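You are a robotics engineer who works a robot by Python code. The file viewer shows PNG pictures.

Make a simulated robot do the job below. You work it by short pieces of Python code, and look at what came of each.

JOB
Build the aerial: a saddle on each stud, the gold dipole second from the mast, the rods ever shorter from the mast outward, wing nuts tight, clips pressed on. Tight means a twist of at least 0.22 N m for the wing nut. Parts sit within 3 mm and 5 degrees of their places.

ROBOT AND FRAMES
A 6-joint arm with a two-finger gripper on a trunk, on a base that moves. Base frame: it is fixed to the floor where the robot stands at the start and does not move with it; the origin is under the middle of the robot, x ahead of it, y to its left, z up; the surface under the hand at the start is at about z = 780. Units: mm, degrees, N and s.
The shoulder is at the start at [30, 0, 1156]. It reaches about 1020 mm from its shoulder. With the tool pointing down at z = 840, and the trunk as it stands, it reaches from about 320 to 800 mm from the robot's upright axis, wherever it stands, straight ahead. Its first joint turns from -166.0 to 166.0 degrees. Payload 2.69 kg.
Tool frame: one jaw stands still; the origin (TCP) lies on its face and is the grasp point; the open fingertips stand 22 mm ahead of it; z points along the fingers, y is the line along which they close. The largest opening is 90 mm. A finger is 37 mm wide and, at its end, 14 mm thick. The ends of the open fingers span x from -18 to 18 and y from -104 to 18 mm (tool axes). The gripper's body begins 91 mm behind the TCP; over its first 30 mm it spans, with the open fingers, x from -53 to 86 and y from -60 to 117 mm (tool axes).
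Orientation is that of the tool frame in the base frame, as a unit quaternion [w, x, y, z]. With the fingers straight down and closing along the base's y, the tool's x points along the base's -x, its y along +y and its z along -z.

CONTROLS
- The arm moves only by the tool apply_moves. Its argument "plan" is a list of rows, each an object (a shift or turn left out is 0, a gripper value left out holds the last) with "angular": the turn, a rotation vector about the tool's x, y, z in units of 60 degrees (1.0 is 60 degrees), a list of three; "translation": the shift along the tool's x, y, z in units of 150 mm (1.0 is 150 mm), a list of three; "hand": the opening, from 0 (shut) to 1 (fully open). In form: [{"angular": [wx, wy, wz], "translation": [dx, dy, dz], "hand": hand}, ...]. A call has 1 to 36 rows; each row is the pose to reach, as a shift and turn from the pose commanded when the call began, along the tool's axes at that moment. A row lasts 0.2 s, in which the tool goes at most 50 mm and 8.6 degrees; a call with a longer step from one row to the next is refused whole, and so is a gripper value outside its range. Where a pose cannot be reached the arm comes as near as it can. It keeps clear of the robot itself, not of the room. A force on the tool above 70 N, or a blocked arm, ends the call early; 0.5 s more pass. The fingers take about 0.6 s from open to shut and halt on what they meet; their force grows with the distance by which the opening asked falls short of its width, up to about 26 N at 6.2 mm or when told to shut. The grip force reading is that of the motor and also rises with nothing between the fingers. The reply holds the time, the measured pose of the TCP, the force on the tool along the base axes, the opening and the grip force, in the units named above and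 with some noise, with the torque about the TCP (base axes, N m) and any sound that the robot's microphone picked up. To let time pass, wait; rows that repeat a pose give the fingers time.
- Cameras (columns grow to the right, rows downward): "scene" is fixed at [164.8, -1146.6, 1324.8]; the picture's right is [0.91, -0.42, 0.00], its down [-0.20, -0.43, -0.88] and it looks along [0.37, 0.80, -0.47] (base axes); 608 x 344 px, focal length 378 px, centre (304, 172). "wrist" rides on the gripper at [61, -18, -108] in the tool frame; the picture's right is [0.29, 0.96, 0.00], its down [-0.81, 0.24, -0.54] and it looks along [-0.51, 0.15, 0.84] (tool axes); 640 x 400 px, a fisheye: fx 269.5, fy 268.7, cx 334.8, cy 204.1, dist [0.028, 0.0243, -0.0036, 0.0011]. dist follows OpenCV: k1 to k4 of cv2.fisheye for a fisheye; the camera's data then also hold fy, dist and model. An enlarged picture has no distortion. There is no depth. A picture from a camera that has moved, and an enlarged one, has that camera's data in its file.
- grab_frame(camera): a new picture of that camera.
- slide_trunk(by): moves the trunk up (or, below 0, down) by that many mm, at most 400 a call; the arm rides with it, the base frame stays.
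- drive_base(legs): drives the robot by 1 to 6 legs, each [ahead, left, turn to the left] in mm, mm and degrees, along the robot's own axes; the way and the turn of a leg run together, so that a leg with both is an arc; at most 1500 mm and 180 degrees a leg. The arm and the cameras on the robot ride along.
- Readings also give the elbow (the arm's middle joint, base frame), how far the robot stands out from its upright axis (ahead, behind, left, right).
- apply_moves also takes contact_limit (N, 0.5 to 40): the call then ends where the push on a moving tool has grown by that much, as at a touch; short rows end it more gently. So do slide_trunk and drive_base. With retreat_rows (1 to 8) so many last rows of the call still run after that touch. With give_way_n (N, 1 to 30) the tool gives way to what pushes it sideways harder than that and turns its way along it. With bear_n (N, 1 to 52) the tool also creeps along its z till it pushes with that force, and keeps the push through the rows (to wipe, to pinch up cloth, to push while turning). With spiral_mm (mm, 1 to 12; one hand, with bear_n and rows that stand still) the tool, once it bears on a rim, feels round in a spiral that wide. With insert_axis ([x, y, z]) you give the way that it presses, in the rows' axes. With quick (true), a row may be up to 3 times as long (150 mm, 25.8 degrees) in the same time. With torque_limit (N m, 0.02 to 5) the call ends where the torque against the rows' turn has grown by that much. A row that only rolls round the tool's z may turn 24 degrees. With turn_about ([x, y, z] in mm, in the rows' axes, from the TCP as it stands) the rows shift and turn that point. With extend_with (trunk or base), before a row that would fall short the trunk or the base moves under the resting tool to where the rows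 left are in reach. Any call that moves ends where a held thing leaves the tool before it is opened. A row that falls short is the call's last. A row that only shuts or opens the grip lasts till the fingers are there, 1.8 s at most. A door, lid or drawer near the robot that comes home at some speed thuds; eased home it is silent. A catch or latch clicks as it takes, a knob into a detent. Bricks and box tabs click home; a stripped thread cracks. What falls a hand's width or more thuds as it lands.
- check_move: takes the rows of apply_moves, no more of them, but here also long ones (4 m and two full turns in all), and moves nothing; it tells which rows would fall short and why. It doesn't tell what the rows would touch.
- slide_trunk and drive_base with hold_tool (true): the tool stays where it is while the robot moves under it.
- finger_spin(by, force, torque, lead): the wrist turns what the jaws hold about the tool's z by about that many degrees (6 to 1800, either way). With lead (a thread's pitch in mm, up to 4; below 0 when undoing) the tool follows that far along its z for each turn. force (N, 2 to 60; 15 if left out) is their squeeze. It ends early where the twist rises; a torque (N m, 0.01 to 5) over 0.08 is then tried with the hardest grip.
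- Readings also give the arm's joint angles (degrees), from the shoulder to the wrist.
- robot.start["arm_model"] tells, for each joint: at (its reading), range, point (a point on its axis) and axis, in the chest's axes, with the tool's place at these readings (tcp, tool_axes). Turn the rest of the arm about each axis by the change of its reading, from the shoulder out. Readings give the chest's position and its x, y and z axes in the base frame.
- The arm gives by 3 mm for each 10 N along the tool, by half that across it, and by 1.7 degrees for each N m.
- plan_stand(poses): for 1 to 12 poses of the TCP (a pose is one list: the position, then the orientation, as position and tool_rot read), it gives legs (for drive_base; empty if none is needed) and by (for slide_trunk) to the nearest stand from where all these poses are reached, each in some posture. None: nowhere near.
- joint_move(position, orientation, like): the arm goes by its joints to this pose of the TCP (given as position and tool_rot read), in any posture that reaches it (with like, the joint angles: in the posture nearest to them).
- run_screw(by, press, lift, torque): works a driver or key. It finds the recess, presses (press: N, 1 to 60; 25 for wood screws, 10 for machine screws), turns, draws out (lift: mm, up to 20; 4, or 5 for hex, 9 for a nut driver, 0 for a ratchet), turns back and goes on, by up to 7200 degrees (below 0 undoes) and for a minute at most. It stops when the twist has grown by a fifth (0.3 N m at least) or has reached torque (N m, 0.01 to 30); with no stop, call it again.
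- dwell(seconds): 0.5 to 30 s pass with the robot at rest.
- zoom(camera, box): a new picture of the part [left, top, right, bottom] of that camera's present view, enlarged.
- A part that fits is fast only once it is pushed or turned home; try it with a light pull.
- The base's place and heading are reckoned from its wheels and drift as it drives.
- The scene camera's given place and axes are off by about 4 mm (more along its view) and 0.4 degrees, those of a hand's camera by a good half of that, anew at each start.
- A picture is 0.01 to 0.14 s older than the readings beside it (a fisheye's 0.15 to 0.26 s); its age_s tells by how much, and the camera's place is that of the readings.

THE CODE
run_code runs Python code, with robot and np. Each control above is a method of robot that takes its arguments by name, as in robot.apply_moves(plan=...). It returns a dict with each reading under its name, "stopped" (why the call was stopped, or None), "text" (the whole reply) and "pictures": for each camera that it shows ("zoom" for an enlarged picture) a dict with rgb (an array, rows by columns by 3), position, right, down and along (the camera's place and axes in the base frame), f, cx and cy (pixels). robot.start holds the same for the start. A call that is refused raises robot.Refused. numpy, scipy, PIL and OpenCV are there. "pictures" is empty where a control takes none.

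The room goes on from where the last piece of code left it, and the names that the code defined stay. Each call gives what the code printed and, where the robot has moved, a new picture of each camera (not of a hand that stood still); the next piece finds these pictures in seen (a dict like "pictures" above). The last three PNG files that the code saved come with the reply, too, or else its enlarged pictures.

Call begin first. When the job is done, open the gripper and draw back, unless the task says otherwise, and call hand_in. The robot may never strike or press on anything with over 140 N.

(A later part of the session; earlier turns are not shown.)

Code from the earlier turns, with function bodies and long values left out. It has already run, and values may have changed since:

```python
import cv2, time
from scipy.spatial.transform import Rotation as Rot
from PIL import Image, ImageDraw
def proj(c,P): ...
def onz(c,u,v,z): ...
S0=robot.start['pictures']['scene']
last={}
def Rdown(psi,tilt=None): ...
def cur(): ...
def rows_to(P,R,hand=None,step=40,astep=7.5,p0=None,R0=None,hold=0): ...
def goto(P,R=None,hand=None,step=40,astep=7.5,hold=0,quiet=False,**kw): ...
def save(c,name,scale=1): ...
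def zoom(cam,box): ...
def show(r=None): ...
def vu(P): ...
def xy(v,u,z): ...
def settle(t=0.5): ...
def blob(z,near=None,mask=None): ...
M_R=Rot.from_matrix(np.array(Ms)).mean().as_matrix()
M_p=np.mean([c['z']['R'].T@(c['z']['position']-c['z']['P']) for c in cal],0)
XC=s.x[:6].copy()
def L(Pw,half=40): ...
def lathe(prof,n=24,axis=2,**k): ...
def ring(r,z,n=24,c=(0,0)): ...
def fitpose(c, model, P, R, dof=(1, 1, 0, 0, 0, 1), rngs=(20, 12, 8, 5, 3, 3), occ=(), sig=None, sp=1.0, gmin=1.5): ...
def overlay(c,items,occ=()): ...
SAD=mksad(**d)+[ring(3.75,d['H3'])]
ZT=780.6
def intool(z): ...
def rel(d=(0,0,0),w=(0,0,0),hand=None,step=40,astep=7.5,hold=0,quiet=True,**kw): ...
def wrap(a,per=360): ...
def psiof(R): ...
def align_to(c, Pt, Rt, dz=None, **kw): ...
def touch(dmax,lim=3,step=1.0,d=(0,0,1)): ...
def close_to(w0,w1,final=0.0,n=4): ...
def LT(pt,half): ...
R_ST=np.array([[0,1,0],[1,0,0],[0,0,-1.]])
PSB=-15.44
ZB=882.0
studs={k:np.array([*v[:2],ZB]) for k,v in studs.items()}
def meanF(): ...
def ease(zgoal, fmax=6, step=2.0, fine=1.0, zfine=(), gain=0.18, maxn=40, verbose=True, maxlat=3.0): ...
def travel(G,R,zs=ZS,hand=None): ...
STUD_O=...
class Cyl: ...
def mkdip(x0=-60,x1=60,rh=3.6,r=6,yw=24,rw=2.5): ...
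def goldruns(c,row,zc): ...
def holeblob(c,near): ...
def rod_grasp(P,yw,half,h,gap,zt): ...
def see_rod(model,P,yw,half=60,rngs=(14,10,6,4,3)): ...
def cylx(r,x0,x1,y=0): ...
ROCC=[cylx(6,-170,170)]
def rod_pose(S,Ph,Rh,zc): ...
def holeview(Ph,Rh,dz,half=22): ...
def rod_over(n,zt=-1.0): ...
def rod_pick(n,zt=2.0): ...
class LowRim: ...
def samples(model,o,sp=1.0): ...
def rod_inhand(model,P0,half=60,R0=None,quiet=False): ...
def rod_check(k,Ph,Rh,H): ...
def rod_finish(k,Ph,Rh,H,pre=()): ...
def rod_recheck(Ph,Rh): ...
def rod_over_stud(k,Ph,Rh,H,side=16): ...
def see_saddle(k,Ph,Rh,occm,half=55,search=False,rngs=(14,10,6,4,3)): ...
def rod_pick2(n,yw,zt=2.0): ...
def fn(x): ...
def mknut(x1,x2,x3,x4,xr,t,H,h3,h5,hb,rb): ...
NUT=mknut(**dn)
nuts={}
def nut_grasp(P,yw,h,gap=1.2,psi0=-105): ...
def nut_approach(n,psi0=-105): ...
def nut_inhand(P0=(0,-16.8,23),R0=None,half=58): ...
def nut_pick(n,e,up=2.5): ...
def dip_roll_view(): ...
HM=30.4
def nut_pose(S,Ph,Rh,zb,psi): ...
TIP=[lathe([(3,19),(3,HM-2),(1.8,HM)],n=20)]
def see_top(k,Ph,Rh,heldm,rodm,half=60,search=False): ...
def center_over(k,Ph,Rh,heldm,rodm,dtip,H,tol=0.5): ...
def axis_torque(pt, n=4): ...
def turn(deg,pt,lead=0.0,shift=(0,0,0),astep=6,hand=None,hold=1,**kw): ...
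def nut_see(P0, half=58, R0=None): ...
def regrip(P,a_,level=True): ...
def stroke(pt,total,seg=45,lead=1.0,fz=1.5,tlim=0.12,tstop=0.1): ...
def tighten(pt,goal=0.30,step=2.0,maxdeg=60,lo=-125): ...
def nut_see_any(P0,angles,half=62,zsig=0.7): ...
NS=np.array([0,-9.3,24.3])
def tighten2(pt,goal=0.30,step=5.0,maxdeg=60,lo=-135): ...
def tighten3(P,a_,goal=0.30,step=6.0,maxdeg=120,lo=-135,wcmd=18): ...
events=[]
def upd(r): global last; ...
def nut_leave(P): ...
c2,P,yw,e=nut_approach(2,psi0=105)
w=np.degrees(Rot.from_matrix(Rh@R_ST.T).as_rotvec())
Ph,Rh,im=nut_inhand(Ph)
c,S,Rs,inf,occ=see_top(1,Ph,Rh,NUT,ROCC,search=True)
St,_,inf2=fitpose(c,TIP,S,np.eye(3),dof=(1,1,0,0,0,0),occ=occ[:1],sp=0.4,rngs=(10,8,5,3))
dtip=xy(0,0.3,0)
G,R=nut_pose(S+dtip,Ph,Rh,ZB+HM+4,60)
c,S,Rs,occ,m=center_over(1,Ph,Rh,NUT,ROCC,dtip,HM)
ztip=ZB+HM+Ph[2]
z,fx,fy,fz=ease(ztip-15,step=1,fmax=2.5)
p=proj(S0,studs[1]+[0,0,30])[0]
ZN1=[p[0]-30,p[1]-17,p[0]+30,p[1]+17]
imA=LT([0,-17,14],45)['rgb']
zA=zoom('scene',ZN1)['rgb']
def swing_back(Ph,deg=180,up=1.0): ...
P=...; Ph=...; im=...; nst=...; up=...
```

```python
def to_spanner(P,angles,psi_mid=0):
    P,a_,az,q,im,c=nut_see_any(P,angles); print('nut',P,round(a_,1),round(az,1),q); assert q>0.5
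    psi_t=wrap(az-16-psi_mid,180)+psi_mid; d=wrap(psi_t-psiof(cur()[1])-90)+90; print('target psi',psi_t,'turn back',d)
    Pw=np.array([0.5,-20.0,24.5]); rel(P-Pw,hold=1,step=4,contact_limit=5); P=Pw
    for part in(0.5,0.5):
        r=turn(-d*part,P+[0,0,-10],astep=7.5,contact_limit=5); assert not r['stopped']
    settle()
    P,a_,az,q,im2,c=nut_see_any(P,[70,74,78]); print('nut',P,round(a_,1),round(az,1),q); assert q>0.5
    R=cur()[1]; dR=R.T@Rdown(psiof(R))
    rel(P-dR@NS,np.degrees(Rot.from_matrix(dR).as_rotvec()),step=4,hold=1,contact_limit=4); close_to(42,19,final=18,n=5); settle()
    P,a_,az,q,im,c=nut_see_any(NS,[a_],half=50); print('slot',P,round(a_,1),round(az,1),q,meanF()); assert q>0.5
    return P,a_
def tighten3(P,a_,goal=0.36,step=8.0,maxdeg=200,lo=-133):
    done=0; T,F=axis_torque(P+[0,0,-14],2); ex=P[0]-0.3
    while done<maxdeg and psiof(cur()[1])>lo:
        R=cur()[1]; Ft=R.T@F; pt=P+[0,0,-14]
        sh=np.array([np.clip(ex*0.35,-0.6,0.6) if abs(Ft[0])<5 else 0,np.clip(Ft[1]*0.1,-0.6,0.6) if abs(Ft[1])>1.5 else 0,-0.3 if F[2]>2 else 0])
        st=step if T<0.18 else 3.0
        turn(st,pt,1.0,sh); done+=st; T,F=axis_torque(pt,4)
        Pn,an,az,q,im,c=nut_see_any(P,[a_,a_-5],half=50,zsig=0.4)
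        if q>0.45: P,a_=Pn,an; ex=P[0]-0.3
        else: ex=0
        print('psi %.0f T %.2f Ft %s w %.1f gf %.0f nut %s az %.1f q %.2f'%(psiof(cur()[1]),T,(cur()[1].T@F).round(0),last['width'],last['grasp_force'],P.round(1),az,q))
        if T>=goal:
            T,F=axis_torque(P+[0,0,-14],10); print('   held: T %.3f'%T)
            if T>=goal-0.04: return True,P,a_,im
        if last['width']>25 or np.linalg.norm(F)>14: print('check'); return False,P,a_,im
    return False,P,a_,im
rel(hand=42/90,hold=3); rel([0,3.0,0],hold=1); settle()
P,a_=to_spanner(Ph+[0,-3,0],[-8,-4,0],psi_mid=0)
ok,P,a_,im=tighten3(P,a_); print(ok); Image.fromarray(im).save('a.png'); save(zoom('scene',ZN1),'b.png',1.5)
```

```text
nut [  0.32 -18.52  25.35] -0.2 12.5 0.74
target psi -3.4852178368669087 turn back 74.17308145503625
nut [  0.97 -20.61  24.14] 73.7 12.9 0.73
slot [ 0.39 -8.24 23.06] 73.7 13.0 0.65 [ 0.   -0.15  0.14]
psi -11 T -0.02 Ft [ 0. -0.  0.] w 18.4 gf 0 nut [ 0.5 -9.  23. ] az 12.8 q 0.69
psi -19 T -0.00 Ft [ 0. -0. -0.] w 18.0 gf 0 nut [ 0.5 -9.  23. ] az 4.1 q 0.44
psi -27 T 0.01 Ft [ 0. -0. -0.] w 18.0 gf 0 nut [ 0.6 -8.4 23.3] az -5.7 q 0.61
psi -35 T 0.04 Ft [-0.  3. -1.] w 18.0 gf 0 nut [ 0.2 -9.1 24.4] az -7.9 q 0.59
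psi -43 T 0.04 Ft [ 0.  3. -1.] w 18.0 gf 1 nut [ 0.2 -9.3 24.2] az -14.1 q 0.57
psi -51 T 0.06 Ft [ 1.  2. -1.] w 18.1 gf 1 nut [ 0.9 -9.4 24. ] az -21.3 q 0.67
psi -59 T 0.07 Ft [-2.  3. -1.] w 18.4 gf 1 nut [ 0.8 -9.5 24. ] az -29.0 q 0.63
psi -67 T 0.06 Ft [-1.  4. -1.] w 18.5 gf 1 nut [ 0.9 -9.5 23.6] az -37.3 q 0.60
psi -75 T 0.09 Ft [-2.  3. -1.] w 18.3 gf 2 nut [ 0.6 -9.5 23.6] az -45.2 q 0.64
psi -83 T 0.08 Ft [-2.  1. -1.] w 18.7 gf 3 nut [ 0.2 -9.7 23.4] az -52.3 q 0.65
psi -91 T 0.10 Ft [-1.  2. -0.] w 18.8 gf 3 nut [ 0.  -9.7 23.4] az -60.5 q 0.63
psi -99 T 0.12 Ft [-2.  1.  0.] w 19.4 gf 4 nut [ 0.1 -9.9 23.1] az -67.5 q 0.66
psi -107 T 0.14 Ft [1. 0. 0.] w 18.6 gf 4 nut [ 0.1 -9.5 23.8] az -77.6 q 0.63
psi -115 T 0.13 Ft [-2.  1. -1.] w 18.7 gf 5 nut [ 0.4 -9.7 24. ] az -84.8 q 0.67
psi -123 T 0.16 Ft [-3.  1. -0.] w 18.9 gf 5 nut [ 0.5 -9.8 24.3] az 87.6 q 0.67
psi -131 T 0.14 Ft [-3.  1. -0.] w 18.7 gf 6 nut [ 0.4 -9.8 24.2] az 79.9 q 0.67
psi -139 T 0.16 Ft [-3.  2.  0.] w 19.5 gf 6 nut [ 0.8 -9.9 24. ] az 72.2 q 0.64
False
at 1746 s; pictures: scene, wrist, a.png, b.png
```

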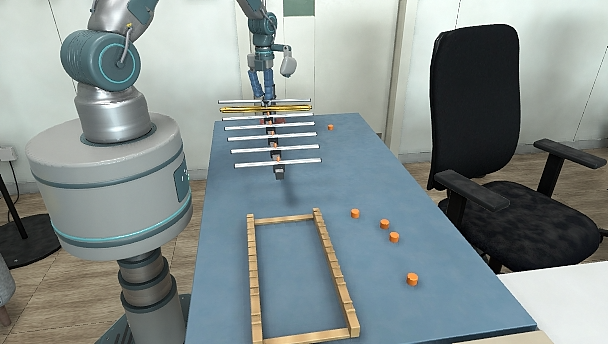

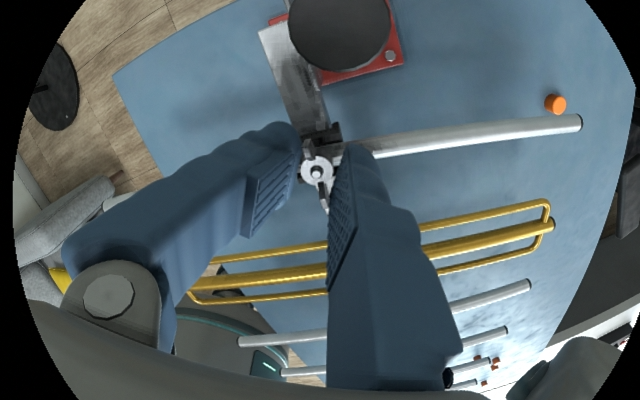

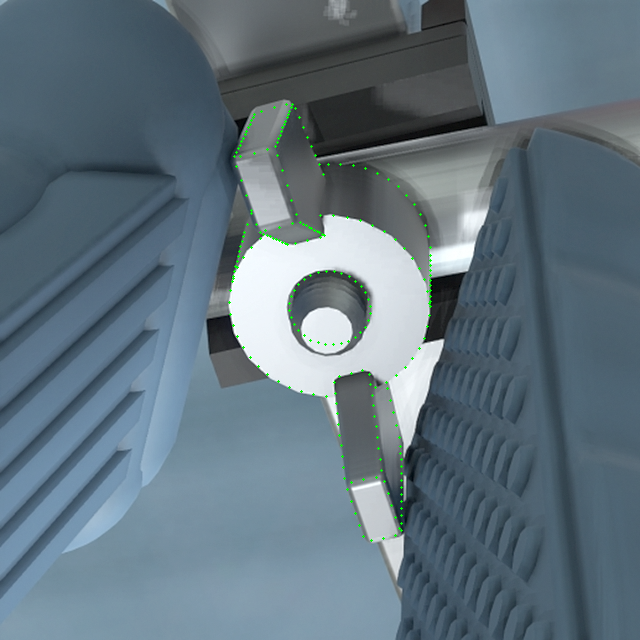

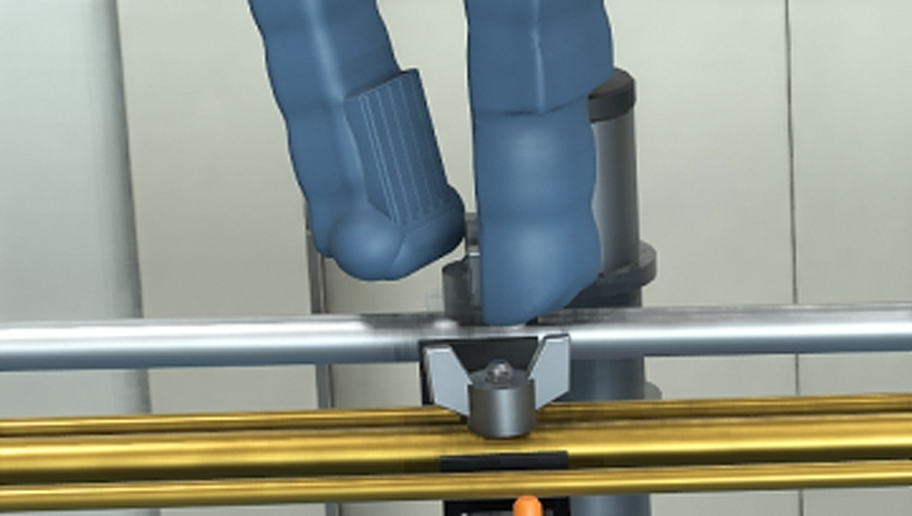

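```python
turn(-10,P+[0,0,-14],astep=4); rel(hand=42/90,hold=3); rel([0,6,-0.5],hold=1,step=3); settle()
P,a_=to_spanner(P+[0,-6,0.5],[62,66,70],psi_mid=50)
ok,P,a_,im=tighten3(P,a_,maxdeg=125); print(ok); Image.fromarray(im).save('a.png')
```

```text
| ['stopped in row 4: the held thing left the tool; the commanded pose is now the measured one']
nut [  0.32 -14.99  24.23] 66.8 73.0 0.72
target psi 57.01854014151323 turn back 187.21991407762482
nut [  1.16 -19.79  24.66] 74.9 71.8 0.65
slot [ 0.39 -9.36 24.3 ] 74.9 71.8 0.74 [-0.17 -0.26  0.02]
psi 49 T -0.00 Ft [-0. -0.  0.] w 18.7 gf 0 nut [-0.8 -9.9 24.6] az 71.9 q 0.67
psi 41 T 0.11 Ft [-1. -2. -0.] w 18.8 gf 5 nut [ 0.4 -9.7 24.6] az 71.1 q 0.68
psi 33 T 0.17 Ft [-4.  0. -1.] w 19.6 gf 7 nut [  1.3 -10.   24.5] az 66.8 q 0.61
psi 25 T 0.18 Ft [-3.  1. -1.] w 19.9 gf 7 nut [  1.2 -10.   24.4] az 58.6 q 0.64
psi 22 T 0.17 Ft [-3.  1. -0.] w 19.7 gf 7 nut [  1.1 -10.   24.5] az 55.5 q 0.64
psi 14 T 0.22 Ft [-4.  3. -0.] w 20.1 gf 7 nut [  1.2 -10.1  24.1] az 48.4 q 0.68
psi 11 T 0.20 Ft [-4.  3. -0.] w 19.6 gf 7 nut [  1.3 -10.1  24.1] az 45.3 q 0.59
psi 8 T 0.22 Ft [-4.  3. -0.] w 20.0 gf 8 nut [  1.2 -10.1  24.1] az 42.7 q 0.63
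psi 5 T 0.21 Ft [-6.  2. -0.] w 20.1 gf 8 nut [  0.6 -10.1  24.3] az 40.2 q 0.64
psi 2 T 0.23 Ft [-4.  0. -0.] w 20.2 gf 8 nut [ 0.4 -9.9 24.1] az 36.1 q 0.66
psi -1 T 0.23 Ft [-2.  2. -1.] w 20.2 gf 9 nut [  0.3 -10.2  23.9] az 34.0 q 0.63
psi -4 T 0.27 Ft [-3.  1. -1.] w 20.0 gf 10 nut [  0.4 -10.1  23.7] az 30.5 q 0.64
psi -7 T 0.24 Ft [-3.  2.  0.] w 20.2 gf 11 nut [  0.2 -10.1  23.8] az 27.4 q 0.66
psi -9 T 0.25 Ft [-3.  2. -1.] w 19.9 gf 10 nut [  0.1 -10.1  23.9] az 24.3 q 0.65
psi -12 T 0.27 Ft [-3.  2. -1.] w 20.2 gf 10 nut [  0.2 -10.1  23.7] az 21.8 q 0.65
psi -16 T 0.25 Ft [-2.  1. -1.] w 20.3 gf 12 nut [ -0.1 -10.2  23.6] az 19.0 q 0.61
psi -19 T 0.25 Ft [-2.  2. -0.] w 20.7 gf 12 nut [ -0.5 -10.4  23.5] az 17.0 q 0.64
psi -22 T 0.29 Ft [ 1.  3. -1.] w 20.9 gf 12 nut [ -0.6 -10.4  23.7] az 13.6 q 0.66
psi -25 T 0.30 Ft [ 2.  3. -2.] w 20.3 gf 12 nut [ -0.5 -10.3  23.7] az 10.2 q 0.67
psi -28 T 0.27 Ft [-0.  0. -1.] w 21.1 gf 12 nut [ -0.1 -10.3  23.5] az 7.7 q 0.66
psi -31 T 0.30 Ft [ 2. -1. -2.] w 20.3 gf 12 nut [  0.4 -10.4  23.5] az 4.7 q 0.68
psi -33 T 0.30 Ft [-0. -1.  0.] w 20.2 gf 12 nut [  1.2 -10.5  23.5] az 2.3 q 0.64
psi -37 T 0.26 Ft [-4. -1. -0.] w 20.1 gf 12 nut [  1.9 -10.6  23.7] az -0.5 q 0.64
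psi -40 T 0.27 Ft [-7. -1. -0.] w 20.5 gf 12 nut [  2.1 -10.6  23.6] az -3.4 q 0.65
psi -42 T 0.49 Ft [-7.  1. -0.] w 22.1 gf 15 nut [  1.5 -11.   24. ] az -3.3 q 0.60
   held: T 0.466
True
at 1836 s; pictures: scene, wrist, a.png
```

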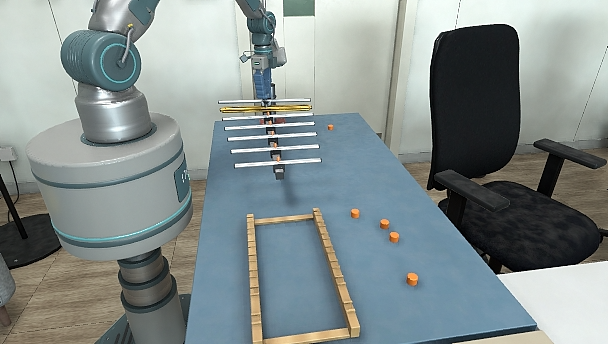

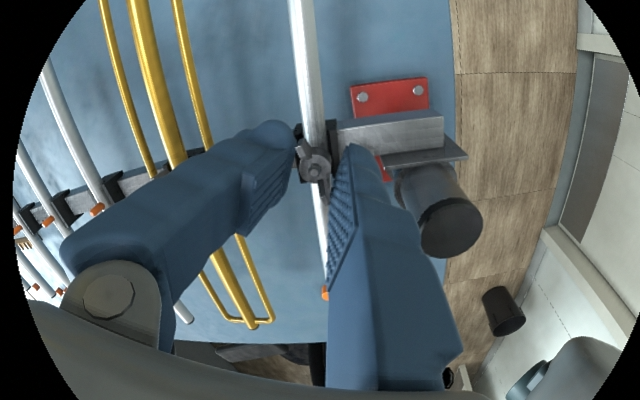

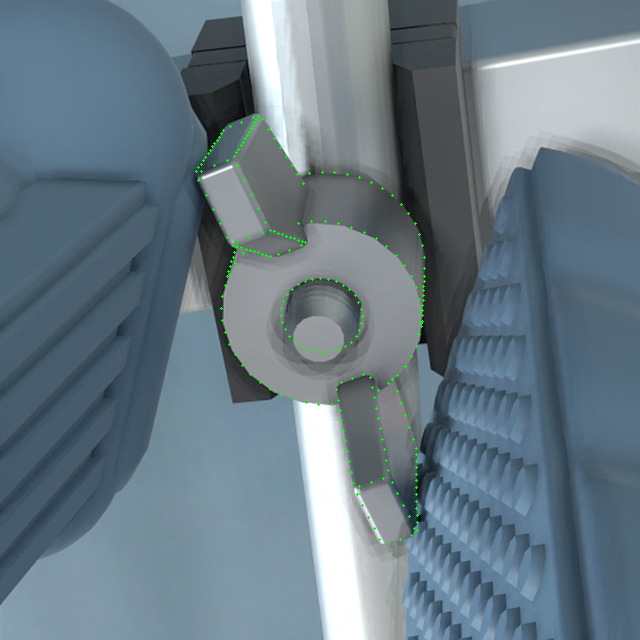

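```python
P2,a2,az,q,im,c=nut_leave(P); print(P2,az,q,vu(c['Pt']+c['Rt']@P2)); imN=im
CR,CH=10.2,14.3
CLIP=[lathe([(CR,0),(CR,CH-1),(CR-1,CH)],n=32,sharp=60)]
clips={1:np.array([602.5,-488,ZT]),2:np.array([644,-557,ZT]),3:np.array([636,-606,ZT]),4:np.array([590,-730,ZT]),5:np.array([810,35,ZT])}
def see_clip(n,half=45,first=False):
    P=clips[n]; c=L(P+[0,0,7],half)
    if first:
        b=blob(c,proj(c,P+[0,0,7])[0]); P=onz(c,*(b[0]+0.5),ZT+7)-[0,0,7]
    P,R,inf=fitpose(c,CLIP,P,np.eye(3),dof=(1,1,0,0,0,0),rngs=(24,16,10,6,4,3),sp=0.5); clips[n]=P
    return c,P,inf
def clip_grasp(P,psi,h,gap=1.5):
    R=Rdown(psi); return np.array([P[0],P[1],ZT+21.7+h])+R[:,1]*(CR+gap),R
G,R=clip_grasp(clips[1],74.5,45); travel(xy(620,100,1000),Rdown(20),zs=1000,hand=34/90); travel(G,R,zs=1000); goto(G,R,quiet=True,step=25); settle()
c,P,inf=see_clip(1,first=True); print(P,inf['inl'])
G,R=clip_grasp(P,74.5,6); align_to(c,G,R,step=10); settle()
c,P,inf=see_clip(1,half=55); e=c['Rt'].T@(P-c['Pt']); print(P,inf['inl'],e); show()
Image.fromarray(np.hstack([imN,overlay(c,[(CLIP,P,np.eye(3))])])).save('a.png')
p=proj(S0,P)[0]; ZC=[p[0]-40,p[1]-32,p[0]+40,p[1]+13]; save(zoom('scene',ZC),'b.png',1.5)
```

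```text
| ['stopped in row 5: the held thing left the tool; the commanded pose is now the measured one']
unloaded T 0.03 [-0.26 -0.81  0.15]
[ -0.51 -13.19  50.44] -2.6294589493569447 0.67 [531.57 303.36 897.4 ]
[ 601.13 -489.7   780.6 ] 0.84
[ 601.18 -488.04  780.6 ] 0.64 [ -0.26 -11.47  28.67]
t 1851.9 pos [590.0, -484.7, 809.4] psi 74.73 z [2. 1.] F [-0.6, 0.4, -0.1] M [0.02, -0.02, 0.03] w 34.4 gf 0.0 stop None
   | mean force: [0.07, -0.24, 0.16]
at 1852 s; pictures: scene, wrist, a.png, b.png
```

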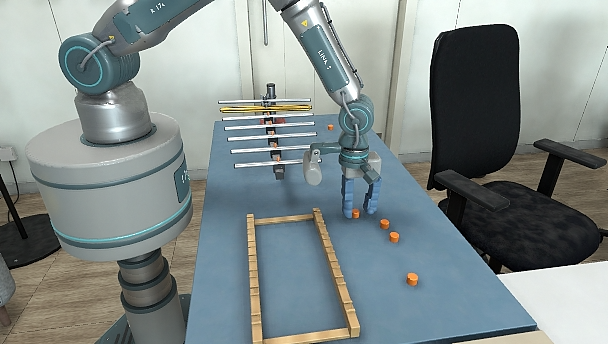

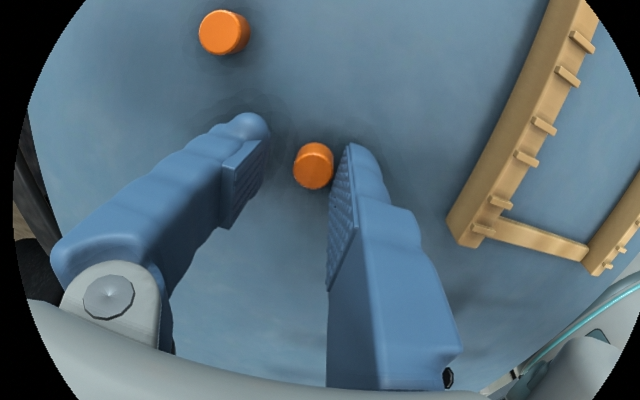

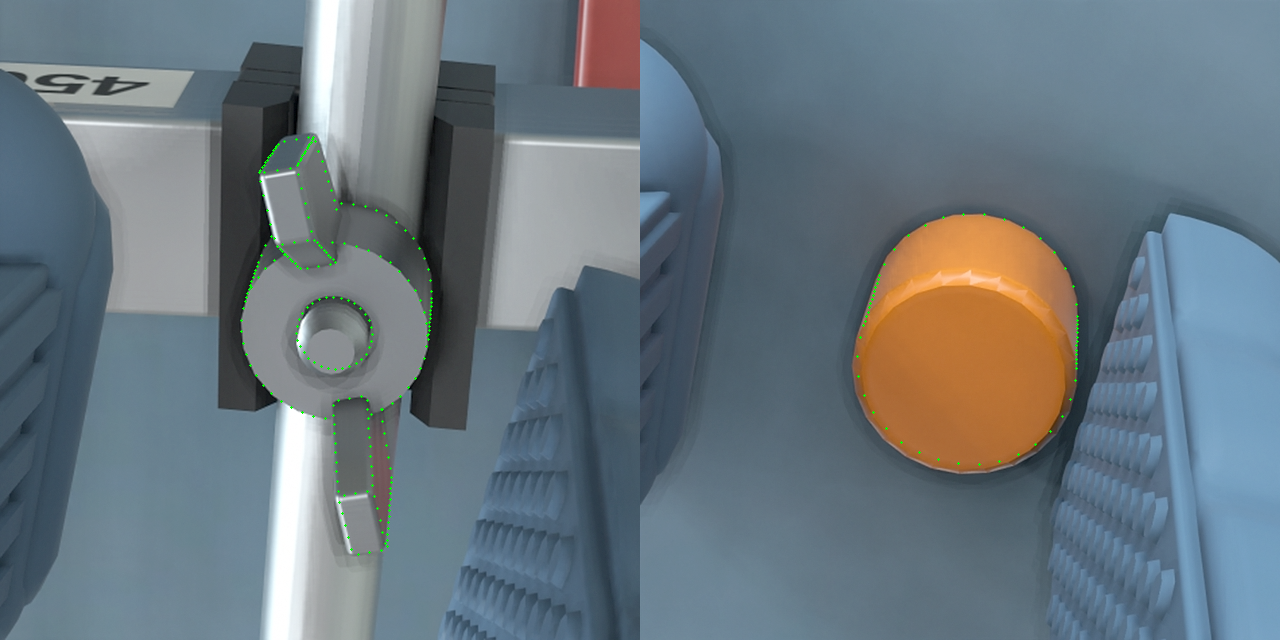

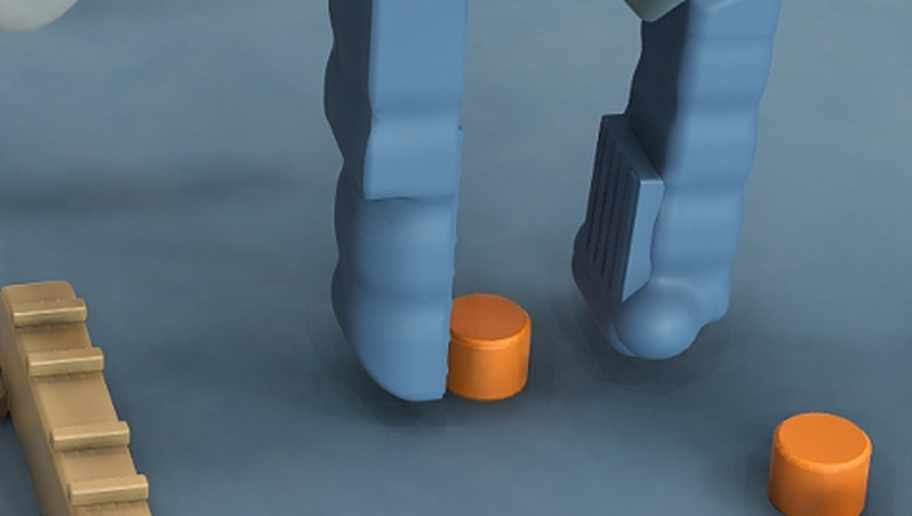

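```python
def mkclip(r,h,b=1.0): return [lathe([(r,0),(r,h-b),(r-b,h)],n=32,sharp=60),ring(r-b,h,48)]
for r_ in(10,10.25,10.5):
    print(r_,[(h_,fitpose(c,mkclip(r_,h_),P,np.eye(3),dof=(1,1,0,0,0,0),rngs=(8,5,3),sp=0.5)[2]['inl']) for h_ in(14,14.5,15,15.5,16,16.5,17)])
r=touch(10,lim=3); settle(); show()
close_to(34,17,n=8); show()
rel([0,0,-6],step=2); settle(); show()
imA=LT([0,-10,14],50)['rgb']; zA=zoom('scene',ZC)['rgb']
settle(6); show()
Image.fromarray(np.hstack([imA,LT([0,-10,14],50)['rgb']])).save('a.png'); Image.fromarray(np.hstack([zA,zoom('scene',ZC)['rgb']])).save('b.png')
```

```text
10 [(14, 0.43), (14.5, 0.46), (15, 0.55), (15.5, 0.51), (16, 0.58), (16.5, 0.6), (17, 0.61)]
10.25 [(14, 0.59), (14.5, 0.63), (15, 0.67), (15.5, 0.65), (16, 0.91), (16.5, 0.8), (17, 0.77)]
10.5 [(14, 0.78), (14.5, 0.8), (15, 0.87), (15.5, 0.66), (16, 0.65), (16.5, 0.62), (17, 0.62)]
t 1854.5 pos [590.2, -484.0, 801.2] psi 74.73 z [2. 1.] F [0.8, -0.9, 1.7] M [0.0, -0.02, 0.0] w 34.4 gf 0.1 stop None
   | mean force: [0.25, -0.94, 1.63]
t 1856.8 pos [591.1, -485.1, 801.0] psi 74.47 z [-1.  2.] F [0.3, 0.2, -0.5] M [0.04, -0.02, 0.0] w 18.2 gf 23.7 stop None
   | mean force: [-0.48, -0.26, 1.42]
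t 1858.2 pos [588.5, -483.9, 806.5] psi 74.56 z [2. 1.] F [0.1, -0.7, -0.6] M [0.04, 0.04, 0.01] w 18.2 gf 23.6 stop None
   | mean force: [0.3, 0.05, -0.3]
t 1864.2 pos [588.4, -483.9, 806.5] psi 74.56 z [2. 1.] F [0.5, -0.1, 0.5] M [0.02, 0.01, 0.03] w 18.2 gf 23.8 stop None
   | mean force: [0.03, -0.03, -0.08]
at 1864 s; pictures: scene, wrist, a.png, b.png
```

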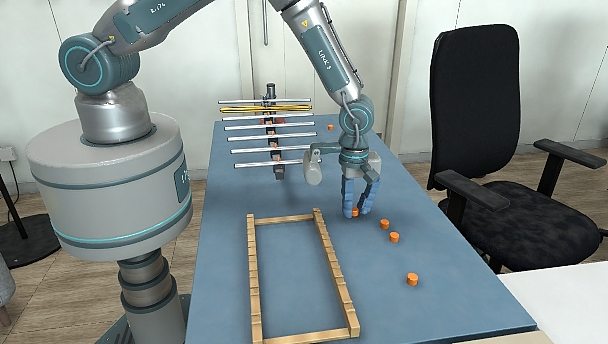

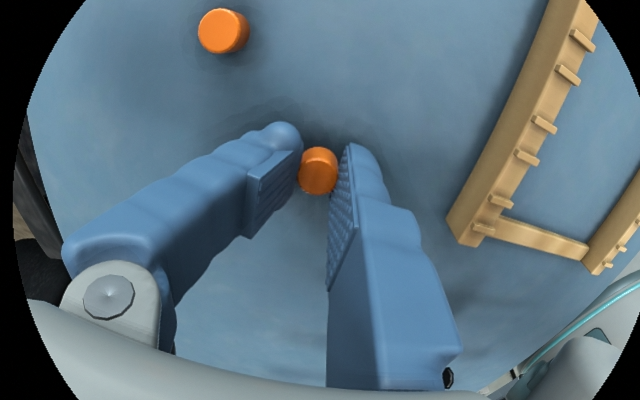

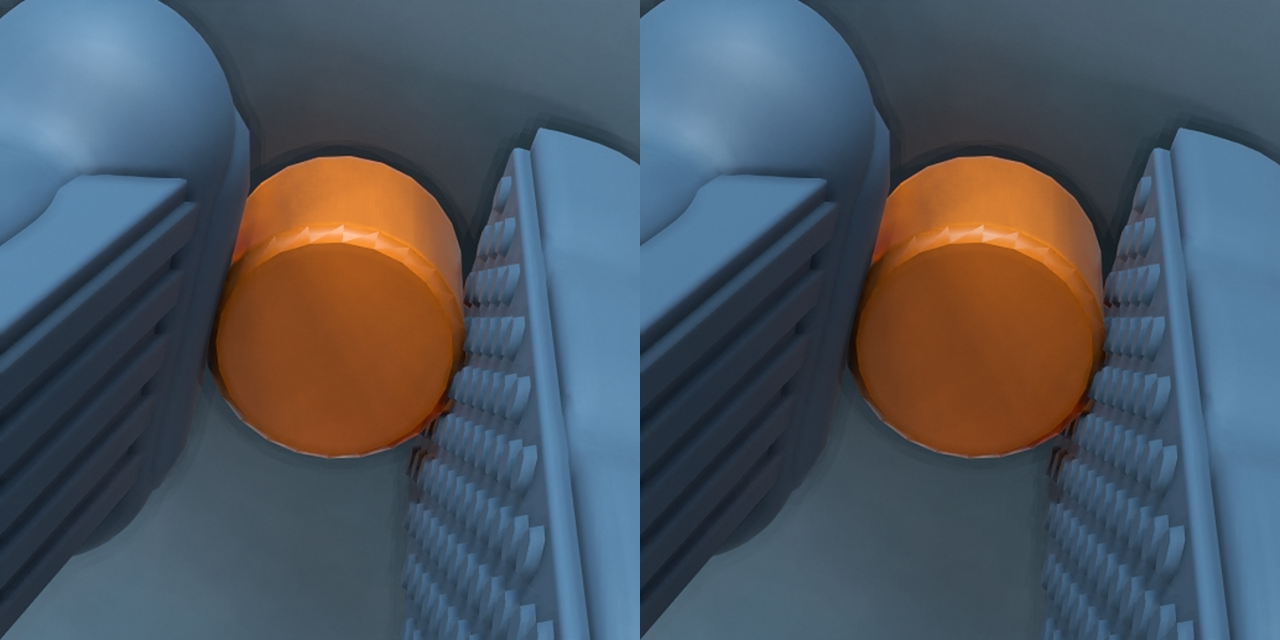

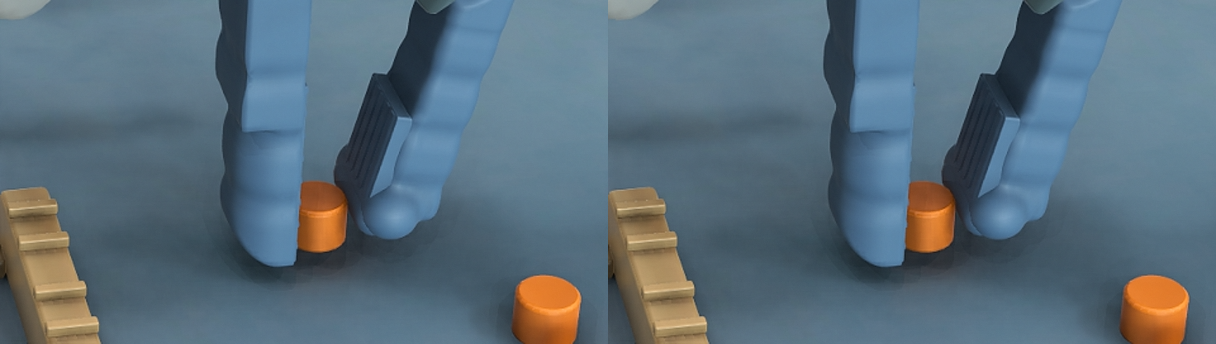

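```python
CR,CH=10.25,16.0; CLIP=mkclip(CR,CH); STUD=STUD_O; HO=29.3
TIPO=[lathe([(3,19),(3,HO-2),(1.8,HO)],n=20)]
def clip_inhand(P0=(0,-9.9,20.8)):
    c=LT([0,-10,13],50); ct=intool(c)
    P,R,inf=fitpose(ct,CLIP,P0,R_ST,dof=(1,1,1,0,0,0),rngs=(24,16,10,6,4),sig=(3,2,0.7,3,3,3),sp=0.5)
    P,R,inf=fitpose(ct,CLIP,P,R,dof=(1,1,1,1,1,0),rngs=(8,6,4,3,3),sig=(3,2,0.5,2,2,3),sp=0.5)
    w=np.degrees(Rot.from_matrix(R@R_ST.T).as_rotvec()); print('in hand',P,'rot',w,'inl',inf['inl'])
    return P,R,overlay(ct,[(CLIP,P,R)])
def clip_over(k,Ph,Rh):
    G,R=nut_pose(studs[k],Ph,Rh,ZB+HO+34,PSB+90); travel(G,R,zs=990); goto(G,R,quiet=True,step=12); settle()
    Ph,Rh,im=clip_inhand(Ph)
    c,S,Rs,inf,occ=see_top(k,Ph,Rh,CLIP,ROCC,search=True); print('saddle',vu(S),vu(studs[k]),inf['n'],inf['inl']); assert inf['inl']>0.55
    St,_,inf2=fitpose(c,TIPO,S,np.eye(3),dof=(1,1,0,0,0,0),occ=occ[:1],sp=0.4,rngs=(10,8,5,3)); print('tip-saddle',vu(St-S),inf2['n'],inf2['inl'])
    im1=overlay(c,[(SAD,S-[0,0,10.18],Rs),(TIPO,St,np.eye(3))],occ[:2])
    dtip=(St-S) if (inf2['inl']>0.55 and np.linalg.norm(St-S)<1.2) else np.zeros(3); studs[k]=S
    G,R=nut_pose(S+dtip,Ph,Rh,ZB+HO+4,PSB+90); align_to(c,G,R,step=8); settle()
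    c,S,Rs,occ,m=center_over(k,Ph,Rh,CLIP,ROCC,dtip,HO); assert m<1.0
    return Ph,Rh,[im,im1,overlay(c,[(SAD,S-[0,0,10.18],Rs)],occ[:2])]
Ph,Rh,im=clip_inhand()
rel([0,0,-30],step=10)
Ph,Rh,ims=clip_over(7,Ph,Rh)
Image.fromarray(np.hstack([cv2.resize(i,(460,460),interpolation=cv2.INTER_AREA) for i in ims])).save('a.png')
```

```text
in hand [ 0.31 -9.36 22.  ] rot [ 0.38 -0.32  0.  ] inl 0.75
in hand [ 0.18 -9.34 22.44] rot [ 0.44 -0.19  0.  ] inl 0.67
saddle [ 535.66 -208.    882.  ] [ 533.76 -207.41  882.  ] 296 0.67
tip-saddle [-0.3  -0.69  0.  ] 112 0.67
 err tool [-0.89 -1.48] gap 4.6 251 0.6
 err tool [-0.23 -0.21] gap 4.4 266 0.62
at 1873 s; pictures: scene, wrist, a.png
```

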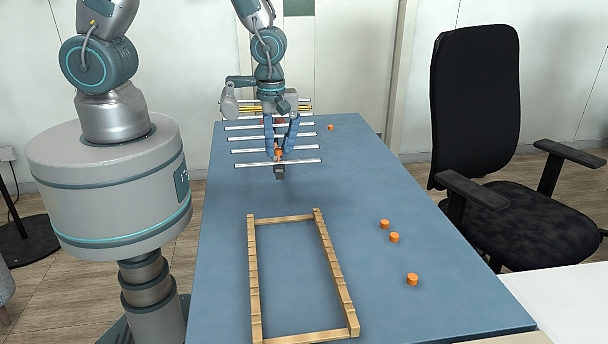

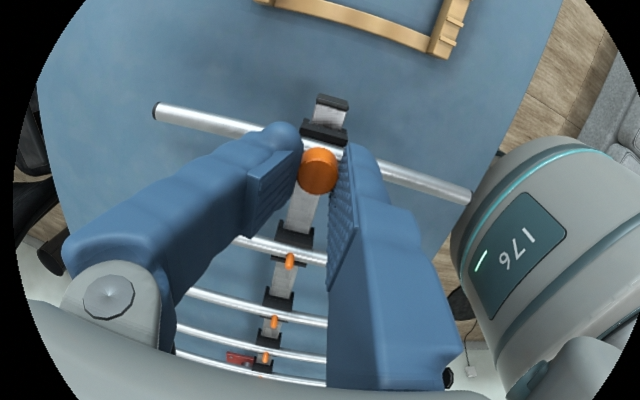

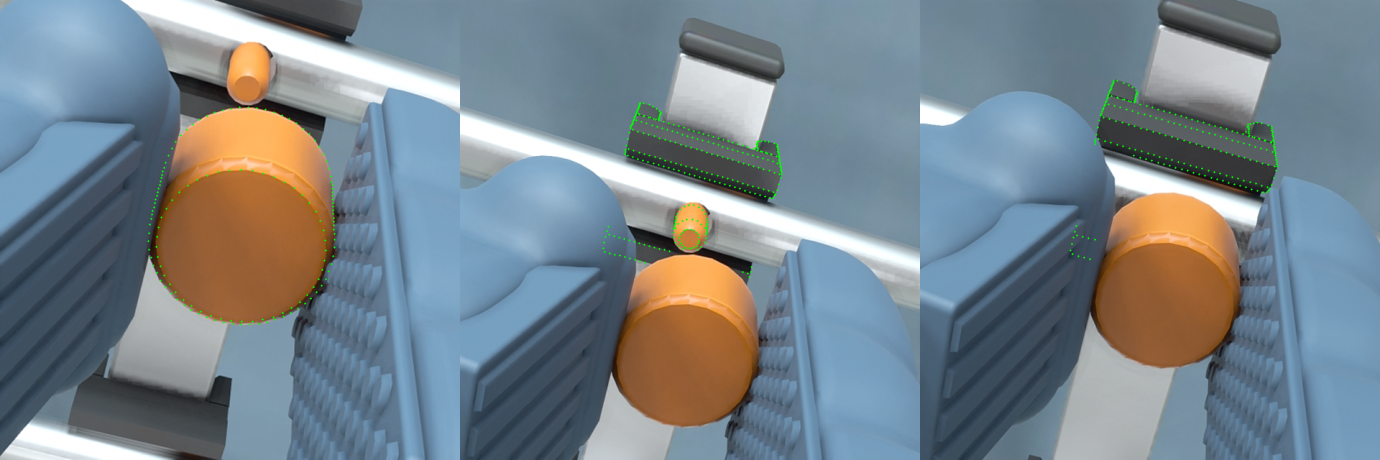

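```python
camT=M_p+M_R@XC[:3]
def at_depth(Ph,z): return camT+(Ph-camT)*(z-camT[2])/(Ph[2]-camT[2])
Ph=at_depth(Ph,21.2); print(Ph)
c,S,Rs,occ,m=center_over(7,Ph,Rh,CLIP,ROCC,xy(-0.2,-0.5,0),HO,tol=0.7)
ztip=ZB+HO+Ph[2]
z,fx,fy,fz=ease(ztip-15,step=1,fmax=3.0); print('went in',ztip-z); show()
p=proj(S0,studs[7]+[0,0,30])[0]; Z7=[p[0]-30,p[1]-17,p[0]+30,p[1]+17]
save(LT([0,-10,14],50),'a.png'); save(zoom('scene',Z7),'b.png',1.5)
```

```text
[ 0.73 -9.43 21.2 ]
 err tool [-0.97 -0.23] gap 5.7 275 0.61
 err tool [-0.53 -0.17] gap 5.8 249 0.57
   !! 1893.7 heard: snap
938.4:(0.0,-0.1,0.3) 938.4:(0.1,0.0,-0.1) 934.9:(0.2,-0.3,0.1) 933.6:(-0.1,0.0,0.0) 933.8:(0.1,-0.2,-0.1) 933.8:(0.0,0.1,-0.1) 931.0:(-0.1,-0.1,0.1) 931.1:(0.2,-0.2,-0.2) 928.5:(0.1,-0.0,-0.1) 926.6:(0.1,1.0,0.4) 926.6:(0.1,1.1,0.2) 927.5:(0.3,0.5,-0.0) 926.2:(0.2,1.0,0.1) 923.7:(0.2,0.5,0.1) 922.3:(0.2,0.5,-0.2) 921.8:(-0.0,0.8,0.2) 921.1:(-0.7,1.2,-0.0) 921.0:(-0.4,0.9,-0.1) 918.2:(-0.1,1.3,-0.5) 918.1:(-0.5,1.1,3.1) lat [-1.09  0.45 -0.  ]
went in 14.399999999999977
t 1894.8 pos [448.3, -341.8, 918.1] psi 74.56 z [-3. -2.] F [-1.4, 0.0, 3.9] M [0.07, -0.02, -0.03] w 18.2 gf 23.0 stop None
   | mean force: [-0.48, 1.14, 3.09]
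at 1895 s; pictures: scene, wrist, a.png, b.png
```

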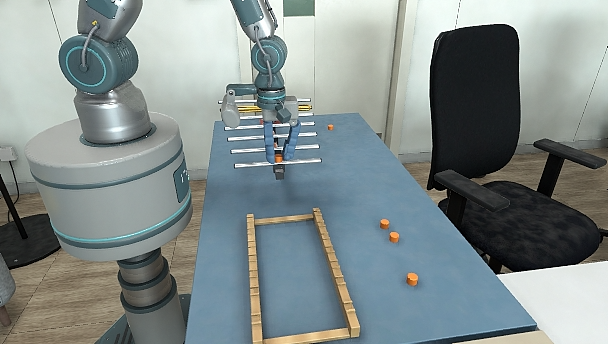

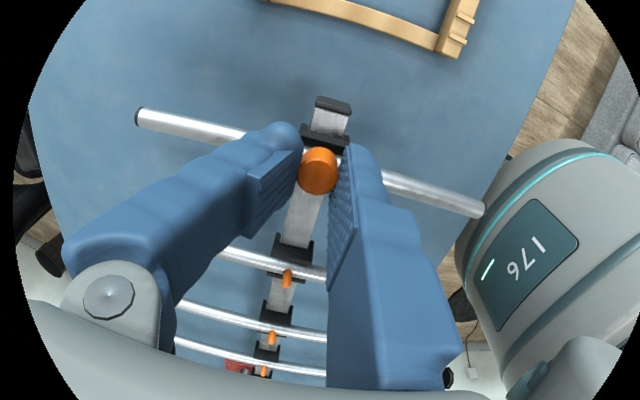

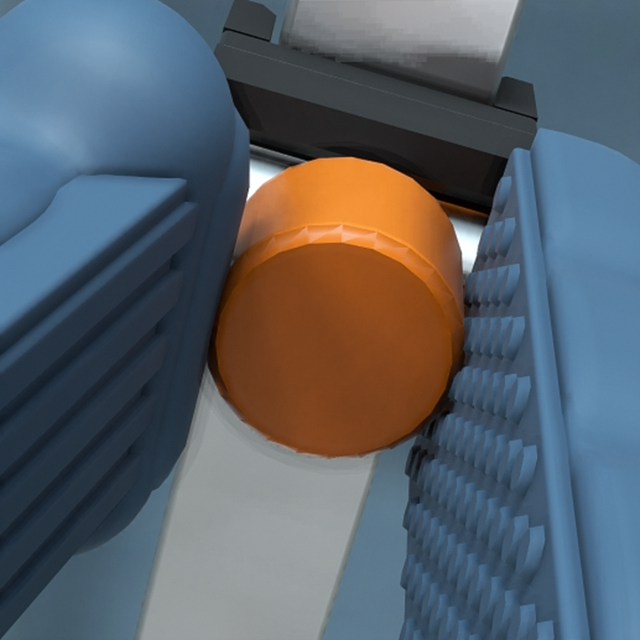

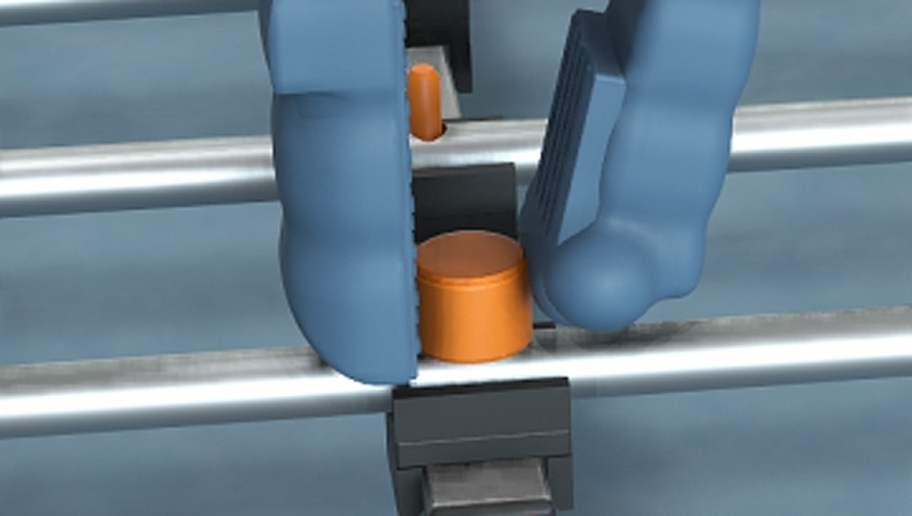

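```python
def pull_test(nmax=6):
    out=[]
    for i in range(nmax):
        rel([0,0,-0.7],hold=4); F=meanF(); out.append('%.1f:%.1f'%(last['position'][2],F[2]))
        if F[2]<-2.5: break
    print('pull',' '.join(out),'w',last['width']); return F[2]
def clip_release():
    rel(hand=30/90,hold=3); rel([0,2.0,0],hold=1); rel([0,0,-24],step=8)
def clip_press(Ph,f=12):
    # fixed fingertip (y 0..14) over the clip's middle; the clip is now 2 mm further off and 24 mm lower
    rel([Ph[0],Ph[1]-2-6.0,0],hold=1); r=touch(14,lim=4); z0=r['position'][2]; settle(); out=[]
    for i in range(8):
        if meanF()[2]>f: break
        rel([0,0,0.8],hold=4); out.append('%.1f:%.1f'%(last['position'][2],meanF()[2]))
    print('press from',z0,' '.join(out),'-> clip top',round(last['position'][2]-21.7,1))
    rel([0,0,-25],step=8)
fz=pull_test()
clip_release(); clip_press(Ph); settle()
rel([0,16,0]); settle()
save(L(studs[7]+[0,0,25],45),'a.png'); save(zoom('scene',Z7),'b.png',1.5)
```

```text
pull 918.1:2.6 918.1:0.3 918.1:-2.6 w 18.2
press from 935.1 935.0:3.1 935.0:3.3 934.9:5.6 934.8:8.5 934.7:11.4 934.7:14.0 -> clip top 913.0
at 1915 s; pictures: scene, wrist, a.png, b.png
```

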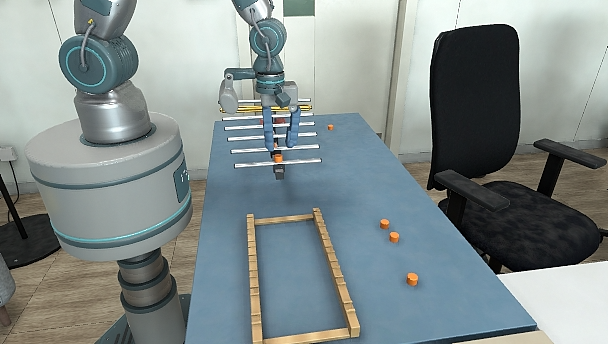

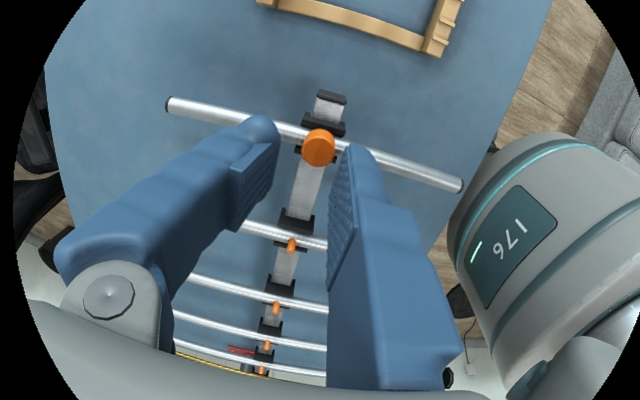

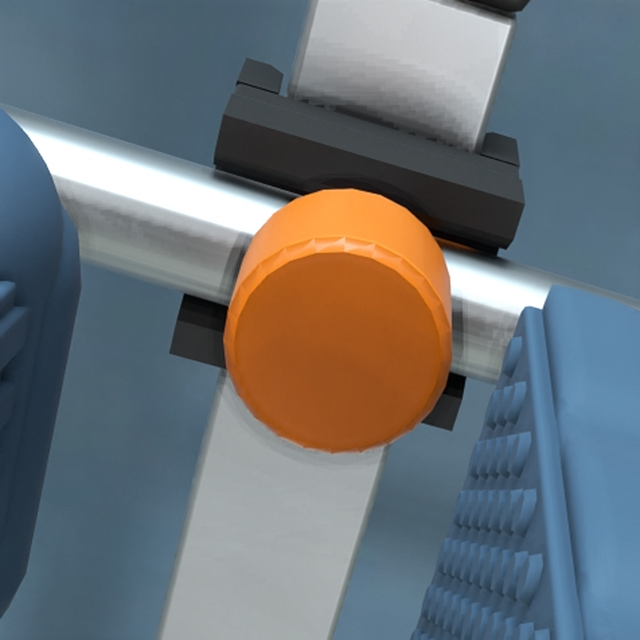

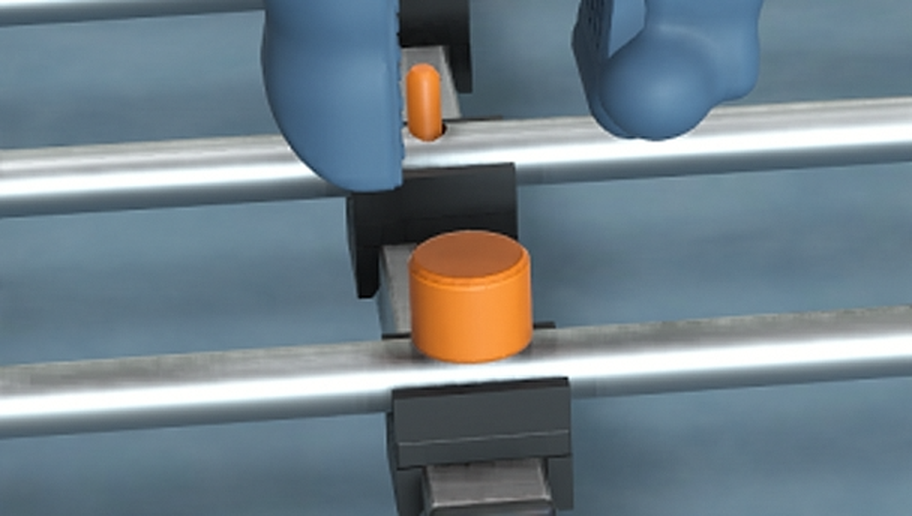

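```python
def clip_pick(n,psi=74.5):
    G,R=clip_grasp(clips[n],psi,45); travel(G,R,zs=990,hand=34/90); goto(G,R,quiet=True,step=25); settle()
    c,P,inf=see_clip(n,first=True); print('clip',P,inf['inl']); assert inf['inl']>0.5
    G,R=clip_grasp(P,psi,19,gap=2.0); align_to(c,G,R,step=10); settle()
    c,P,inf=see_clip(n,half=52); e=c['Rt'].T@(P-c['Pt']); print(' in tool',e,inf['inl'])
    d=e-[0,-CR-1.6,0]
    if np.hypot(*d[:2])>0.7: rel([d[0],d[1],0],hold=1)
    r=touch(24,lim=3,step=1.5); settle(); print(' touch',last['position'],meanF()); assert 799<last['position'][2]<804.5
    close_to(34,17,n=8); assert 17<last['width']<21, last['width']
    rel([0,0,-6],step=2); settle(); Ph,Rh,im=clip_inhand(); assert last['width']>17 and Ph[2]<24
    rel([0,0,-30],step=10)
    return Ph,Rh
def clip_place(k,Ph,Rh):
    G,R=nut_pose(studs[k],Ph,Rh,ZB+HO+34,PSB+90); travel(G,R,zs=990); goto(G,R,quiet=True,step=12); settle()
    Ph,Rh,im=clip_inhand(Ph*[1,1,0]+[0,0,20.8]); Ph=at_depth(Ph,21.2); Rh=R_ST.astype(float)
    c,S,Rs,inf,occ=see_top(k,Ph,Rh,CLIP,ROCC,search=True); print('saddle',vu(S),vu(studs[k]),inf['n'],inf['inl']); assert inf['inl']>0.5
    St,_,inf2=fitpose(c,TIPO,S,np.eye(3),dof=(1,1,0,0,0,0),occ=occ[:1],sp=0.4,rngs=(10,8,5,3)); print('tip-saddle',vu(St-S),inf2['n'],inf2['inl'])
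    im1=overlay(c,[(SAD,S-[0,0,10.18],Rs),(TIPO,St,np.eye(3))],occ[:2])
    dtip=(St-S)*0.8 if (inf2['inl']>0.55 and np.linalg.norm(St-S)<1.3) else np.zeros(3); studs[k]=S
    G,R=nut_pose(S+dtip,Ph,Rh,ZB+HO+4,PSB+90); align_to(c,G,R,step=8); settle()
    c,S,Rs,occ,m=center_over(k,Ph,Rh,CLIP,ROCC,dtip,HO,tol=0.6); assert m<1.0
    ztip=ZB+HO+Ph[2]; n0=len(events)
    z,fx,fy,fz=ease(ztip-17,step=1,fmax=3.0,verbose=False); snap=any('snap' in e[1] for e in events[n0:]); print('went in',round(ztip-z,1),'snap',snap,'F',fx,fy,fz)
    p=proj(S0,studs[k]+[0,0,30])[0]; Z=[p[0]-30,p[1]-17,p[0]+30,p[1]+17]
    ok=snap and ztip-z>11.5
    if ok:
        ok=pull_test()<-2.0
    if ok:
        clip_release(); clip_press(Ph); rel([0,16,0]); settle()
    Image.fromarray(np.hstack([cv2.resize(im1,(344,344),interpolation=cv2.INTER_AREA),cv2.resize(L(studs[k]+[0,0,25],45)['rgb'],(344,344),interpolation=cv2.INTER_AREA),zoom('scene',Z)['rgb']])).save('s%d.png'%k)
    return ok
for n,k in[(2,6),(3,5)]:
    print('==',n,k); Ph,Rh=clip_pick(n)
    if not clip_place(k,Ph,Rh): print('STOP'); break
```

```text
== 2 6
clip [ 640.71 -557.06  780.6 ] 0.83
 in tool [ -0.47 -12.81  39.76] 0.69
 touch [630.7, -551.7, 802.0] [-0.82 -0.79  1.8 ]
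in hand [-0.51 -9.62 21.9 ] rot [ 1.46 -0.39  0.  ] inl 0.74
in hand [-0.66 -9.6  22.42] rot [ 1.51 -0.22  0.  ] inl 0.63
saddle [ 534.2  -123.36  882.  ] [ 532.69 -122.88  882.  ] 293 0.83
tip-saddle [-0.19 -0.15  0.  ] 99 0.75
 err tool [-1.89  0.45] gap 4.4 249 0.72
 err tool [ 0.45 -0.32] gap 4.4 258 0.77
   !! 1959.6 heard: snap
went in 13.4 snap True F 0.25 -0.59 3.23
pull 919.1:3.2 919.1:0.4 919.1:0.4 919.1:-2.9 w 18.4
press from 934.4 934.4:0.4 934.2:4.9 934.1:7.7 934.1:8.7 934.1:11.7 934.1:11.4 934.0:14.6 -> clip top 912.3
== 3 5
clip [ 631.48 -605.49  780.6 ] 0.67
 in tool [ -0.81 -12.34  40.35] 0.69
 touch [620.4, -602.3, 803.0] [-0.28 -0.02  2.15]
in hand [-0.6  -9.66 21.79] rot [ 1.91 -0.55  0.  ] inl 0.71
in hand [-0.79 -9.61 22.42] rot [ 1.85 -0.42  0.  ] inl 0.65
saddle [533.11 -37.86 882.  ] [532.34 -38.15 882.  ] 288 0.81
tip-saddle [-0.18 -0.36  0.  ] 110 0.68
 err tool [0.44 0.2 ] gap 2.9 281 0.76
   !! 2025.5 heard: snap
went in 13.1 snap True F -0.86 1.5 3.03
pull 919.4:0.6 919.4:0.6 918.9:-2.3 918.9:-2.5 918.9:-5.9 w 18.4
press from 934.2 934.1:2.9 934.1:3.0 934.0:6.3 934.0:6.1 933.9:8.5 933.9:8.5 933.9:11.6 933.8:14.5 -> clip top 912.1
at 2051 s; pictures: scene, wrist, s6.png, s5.png
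```

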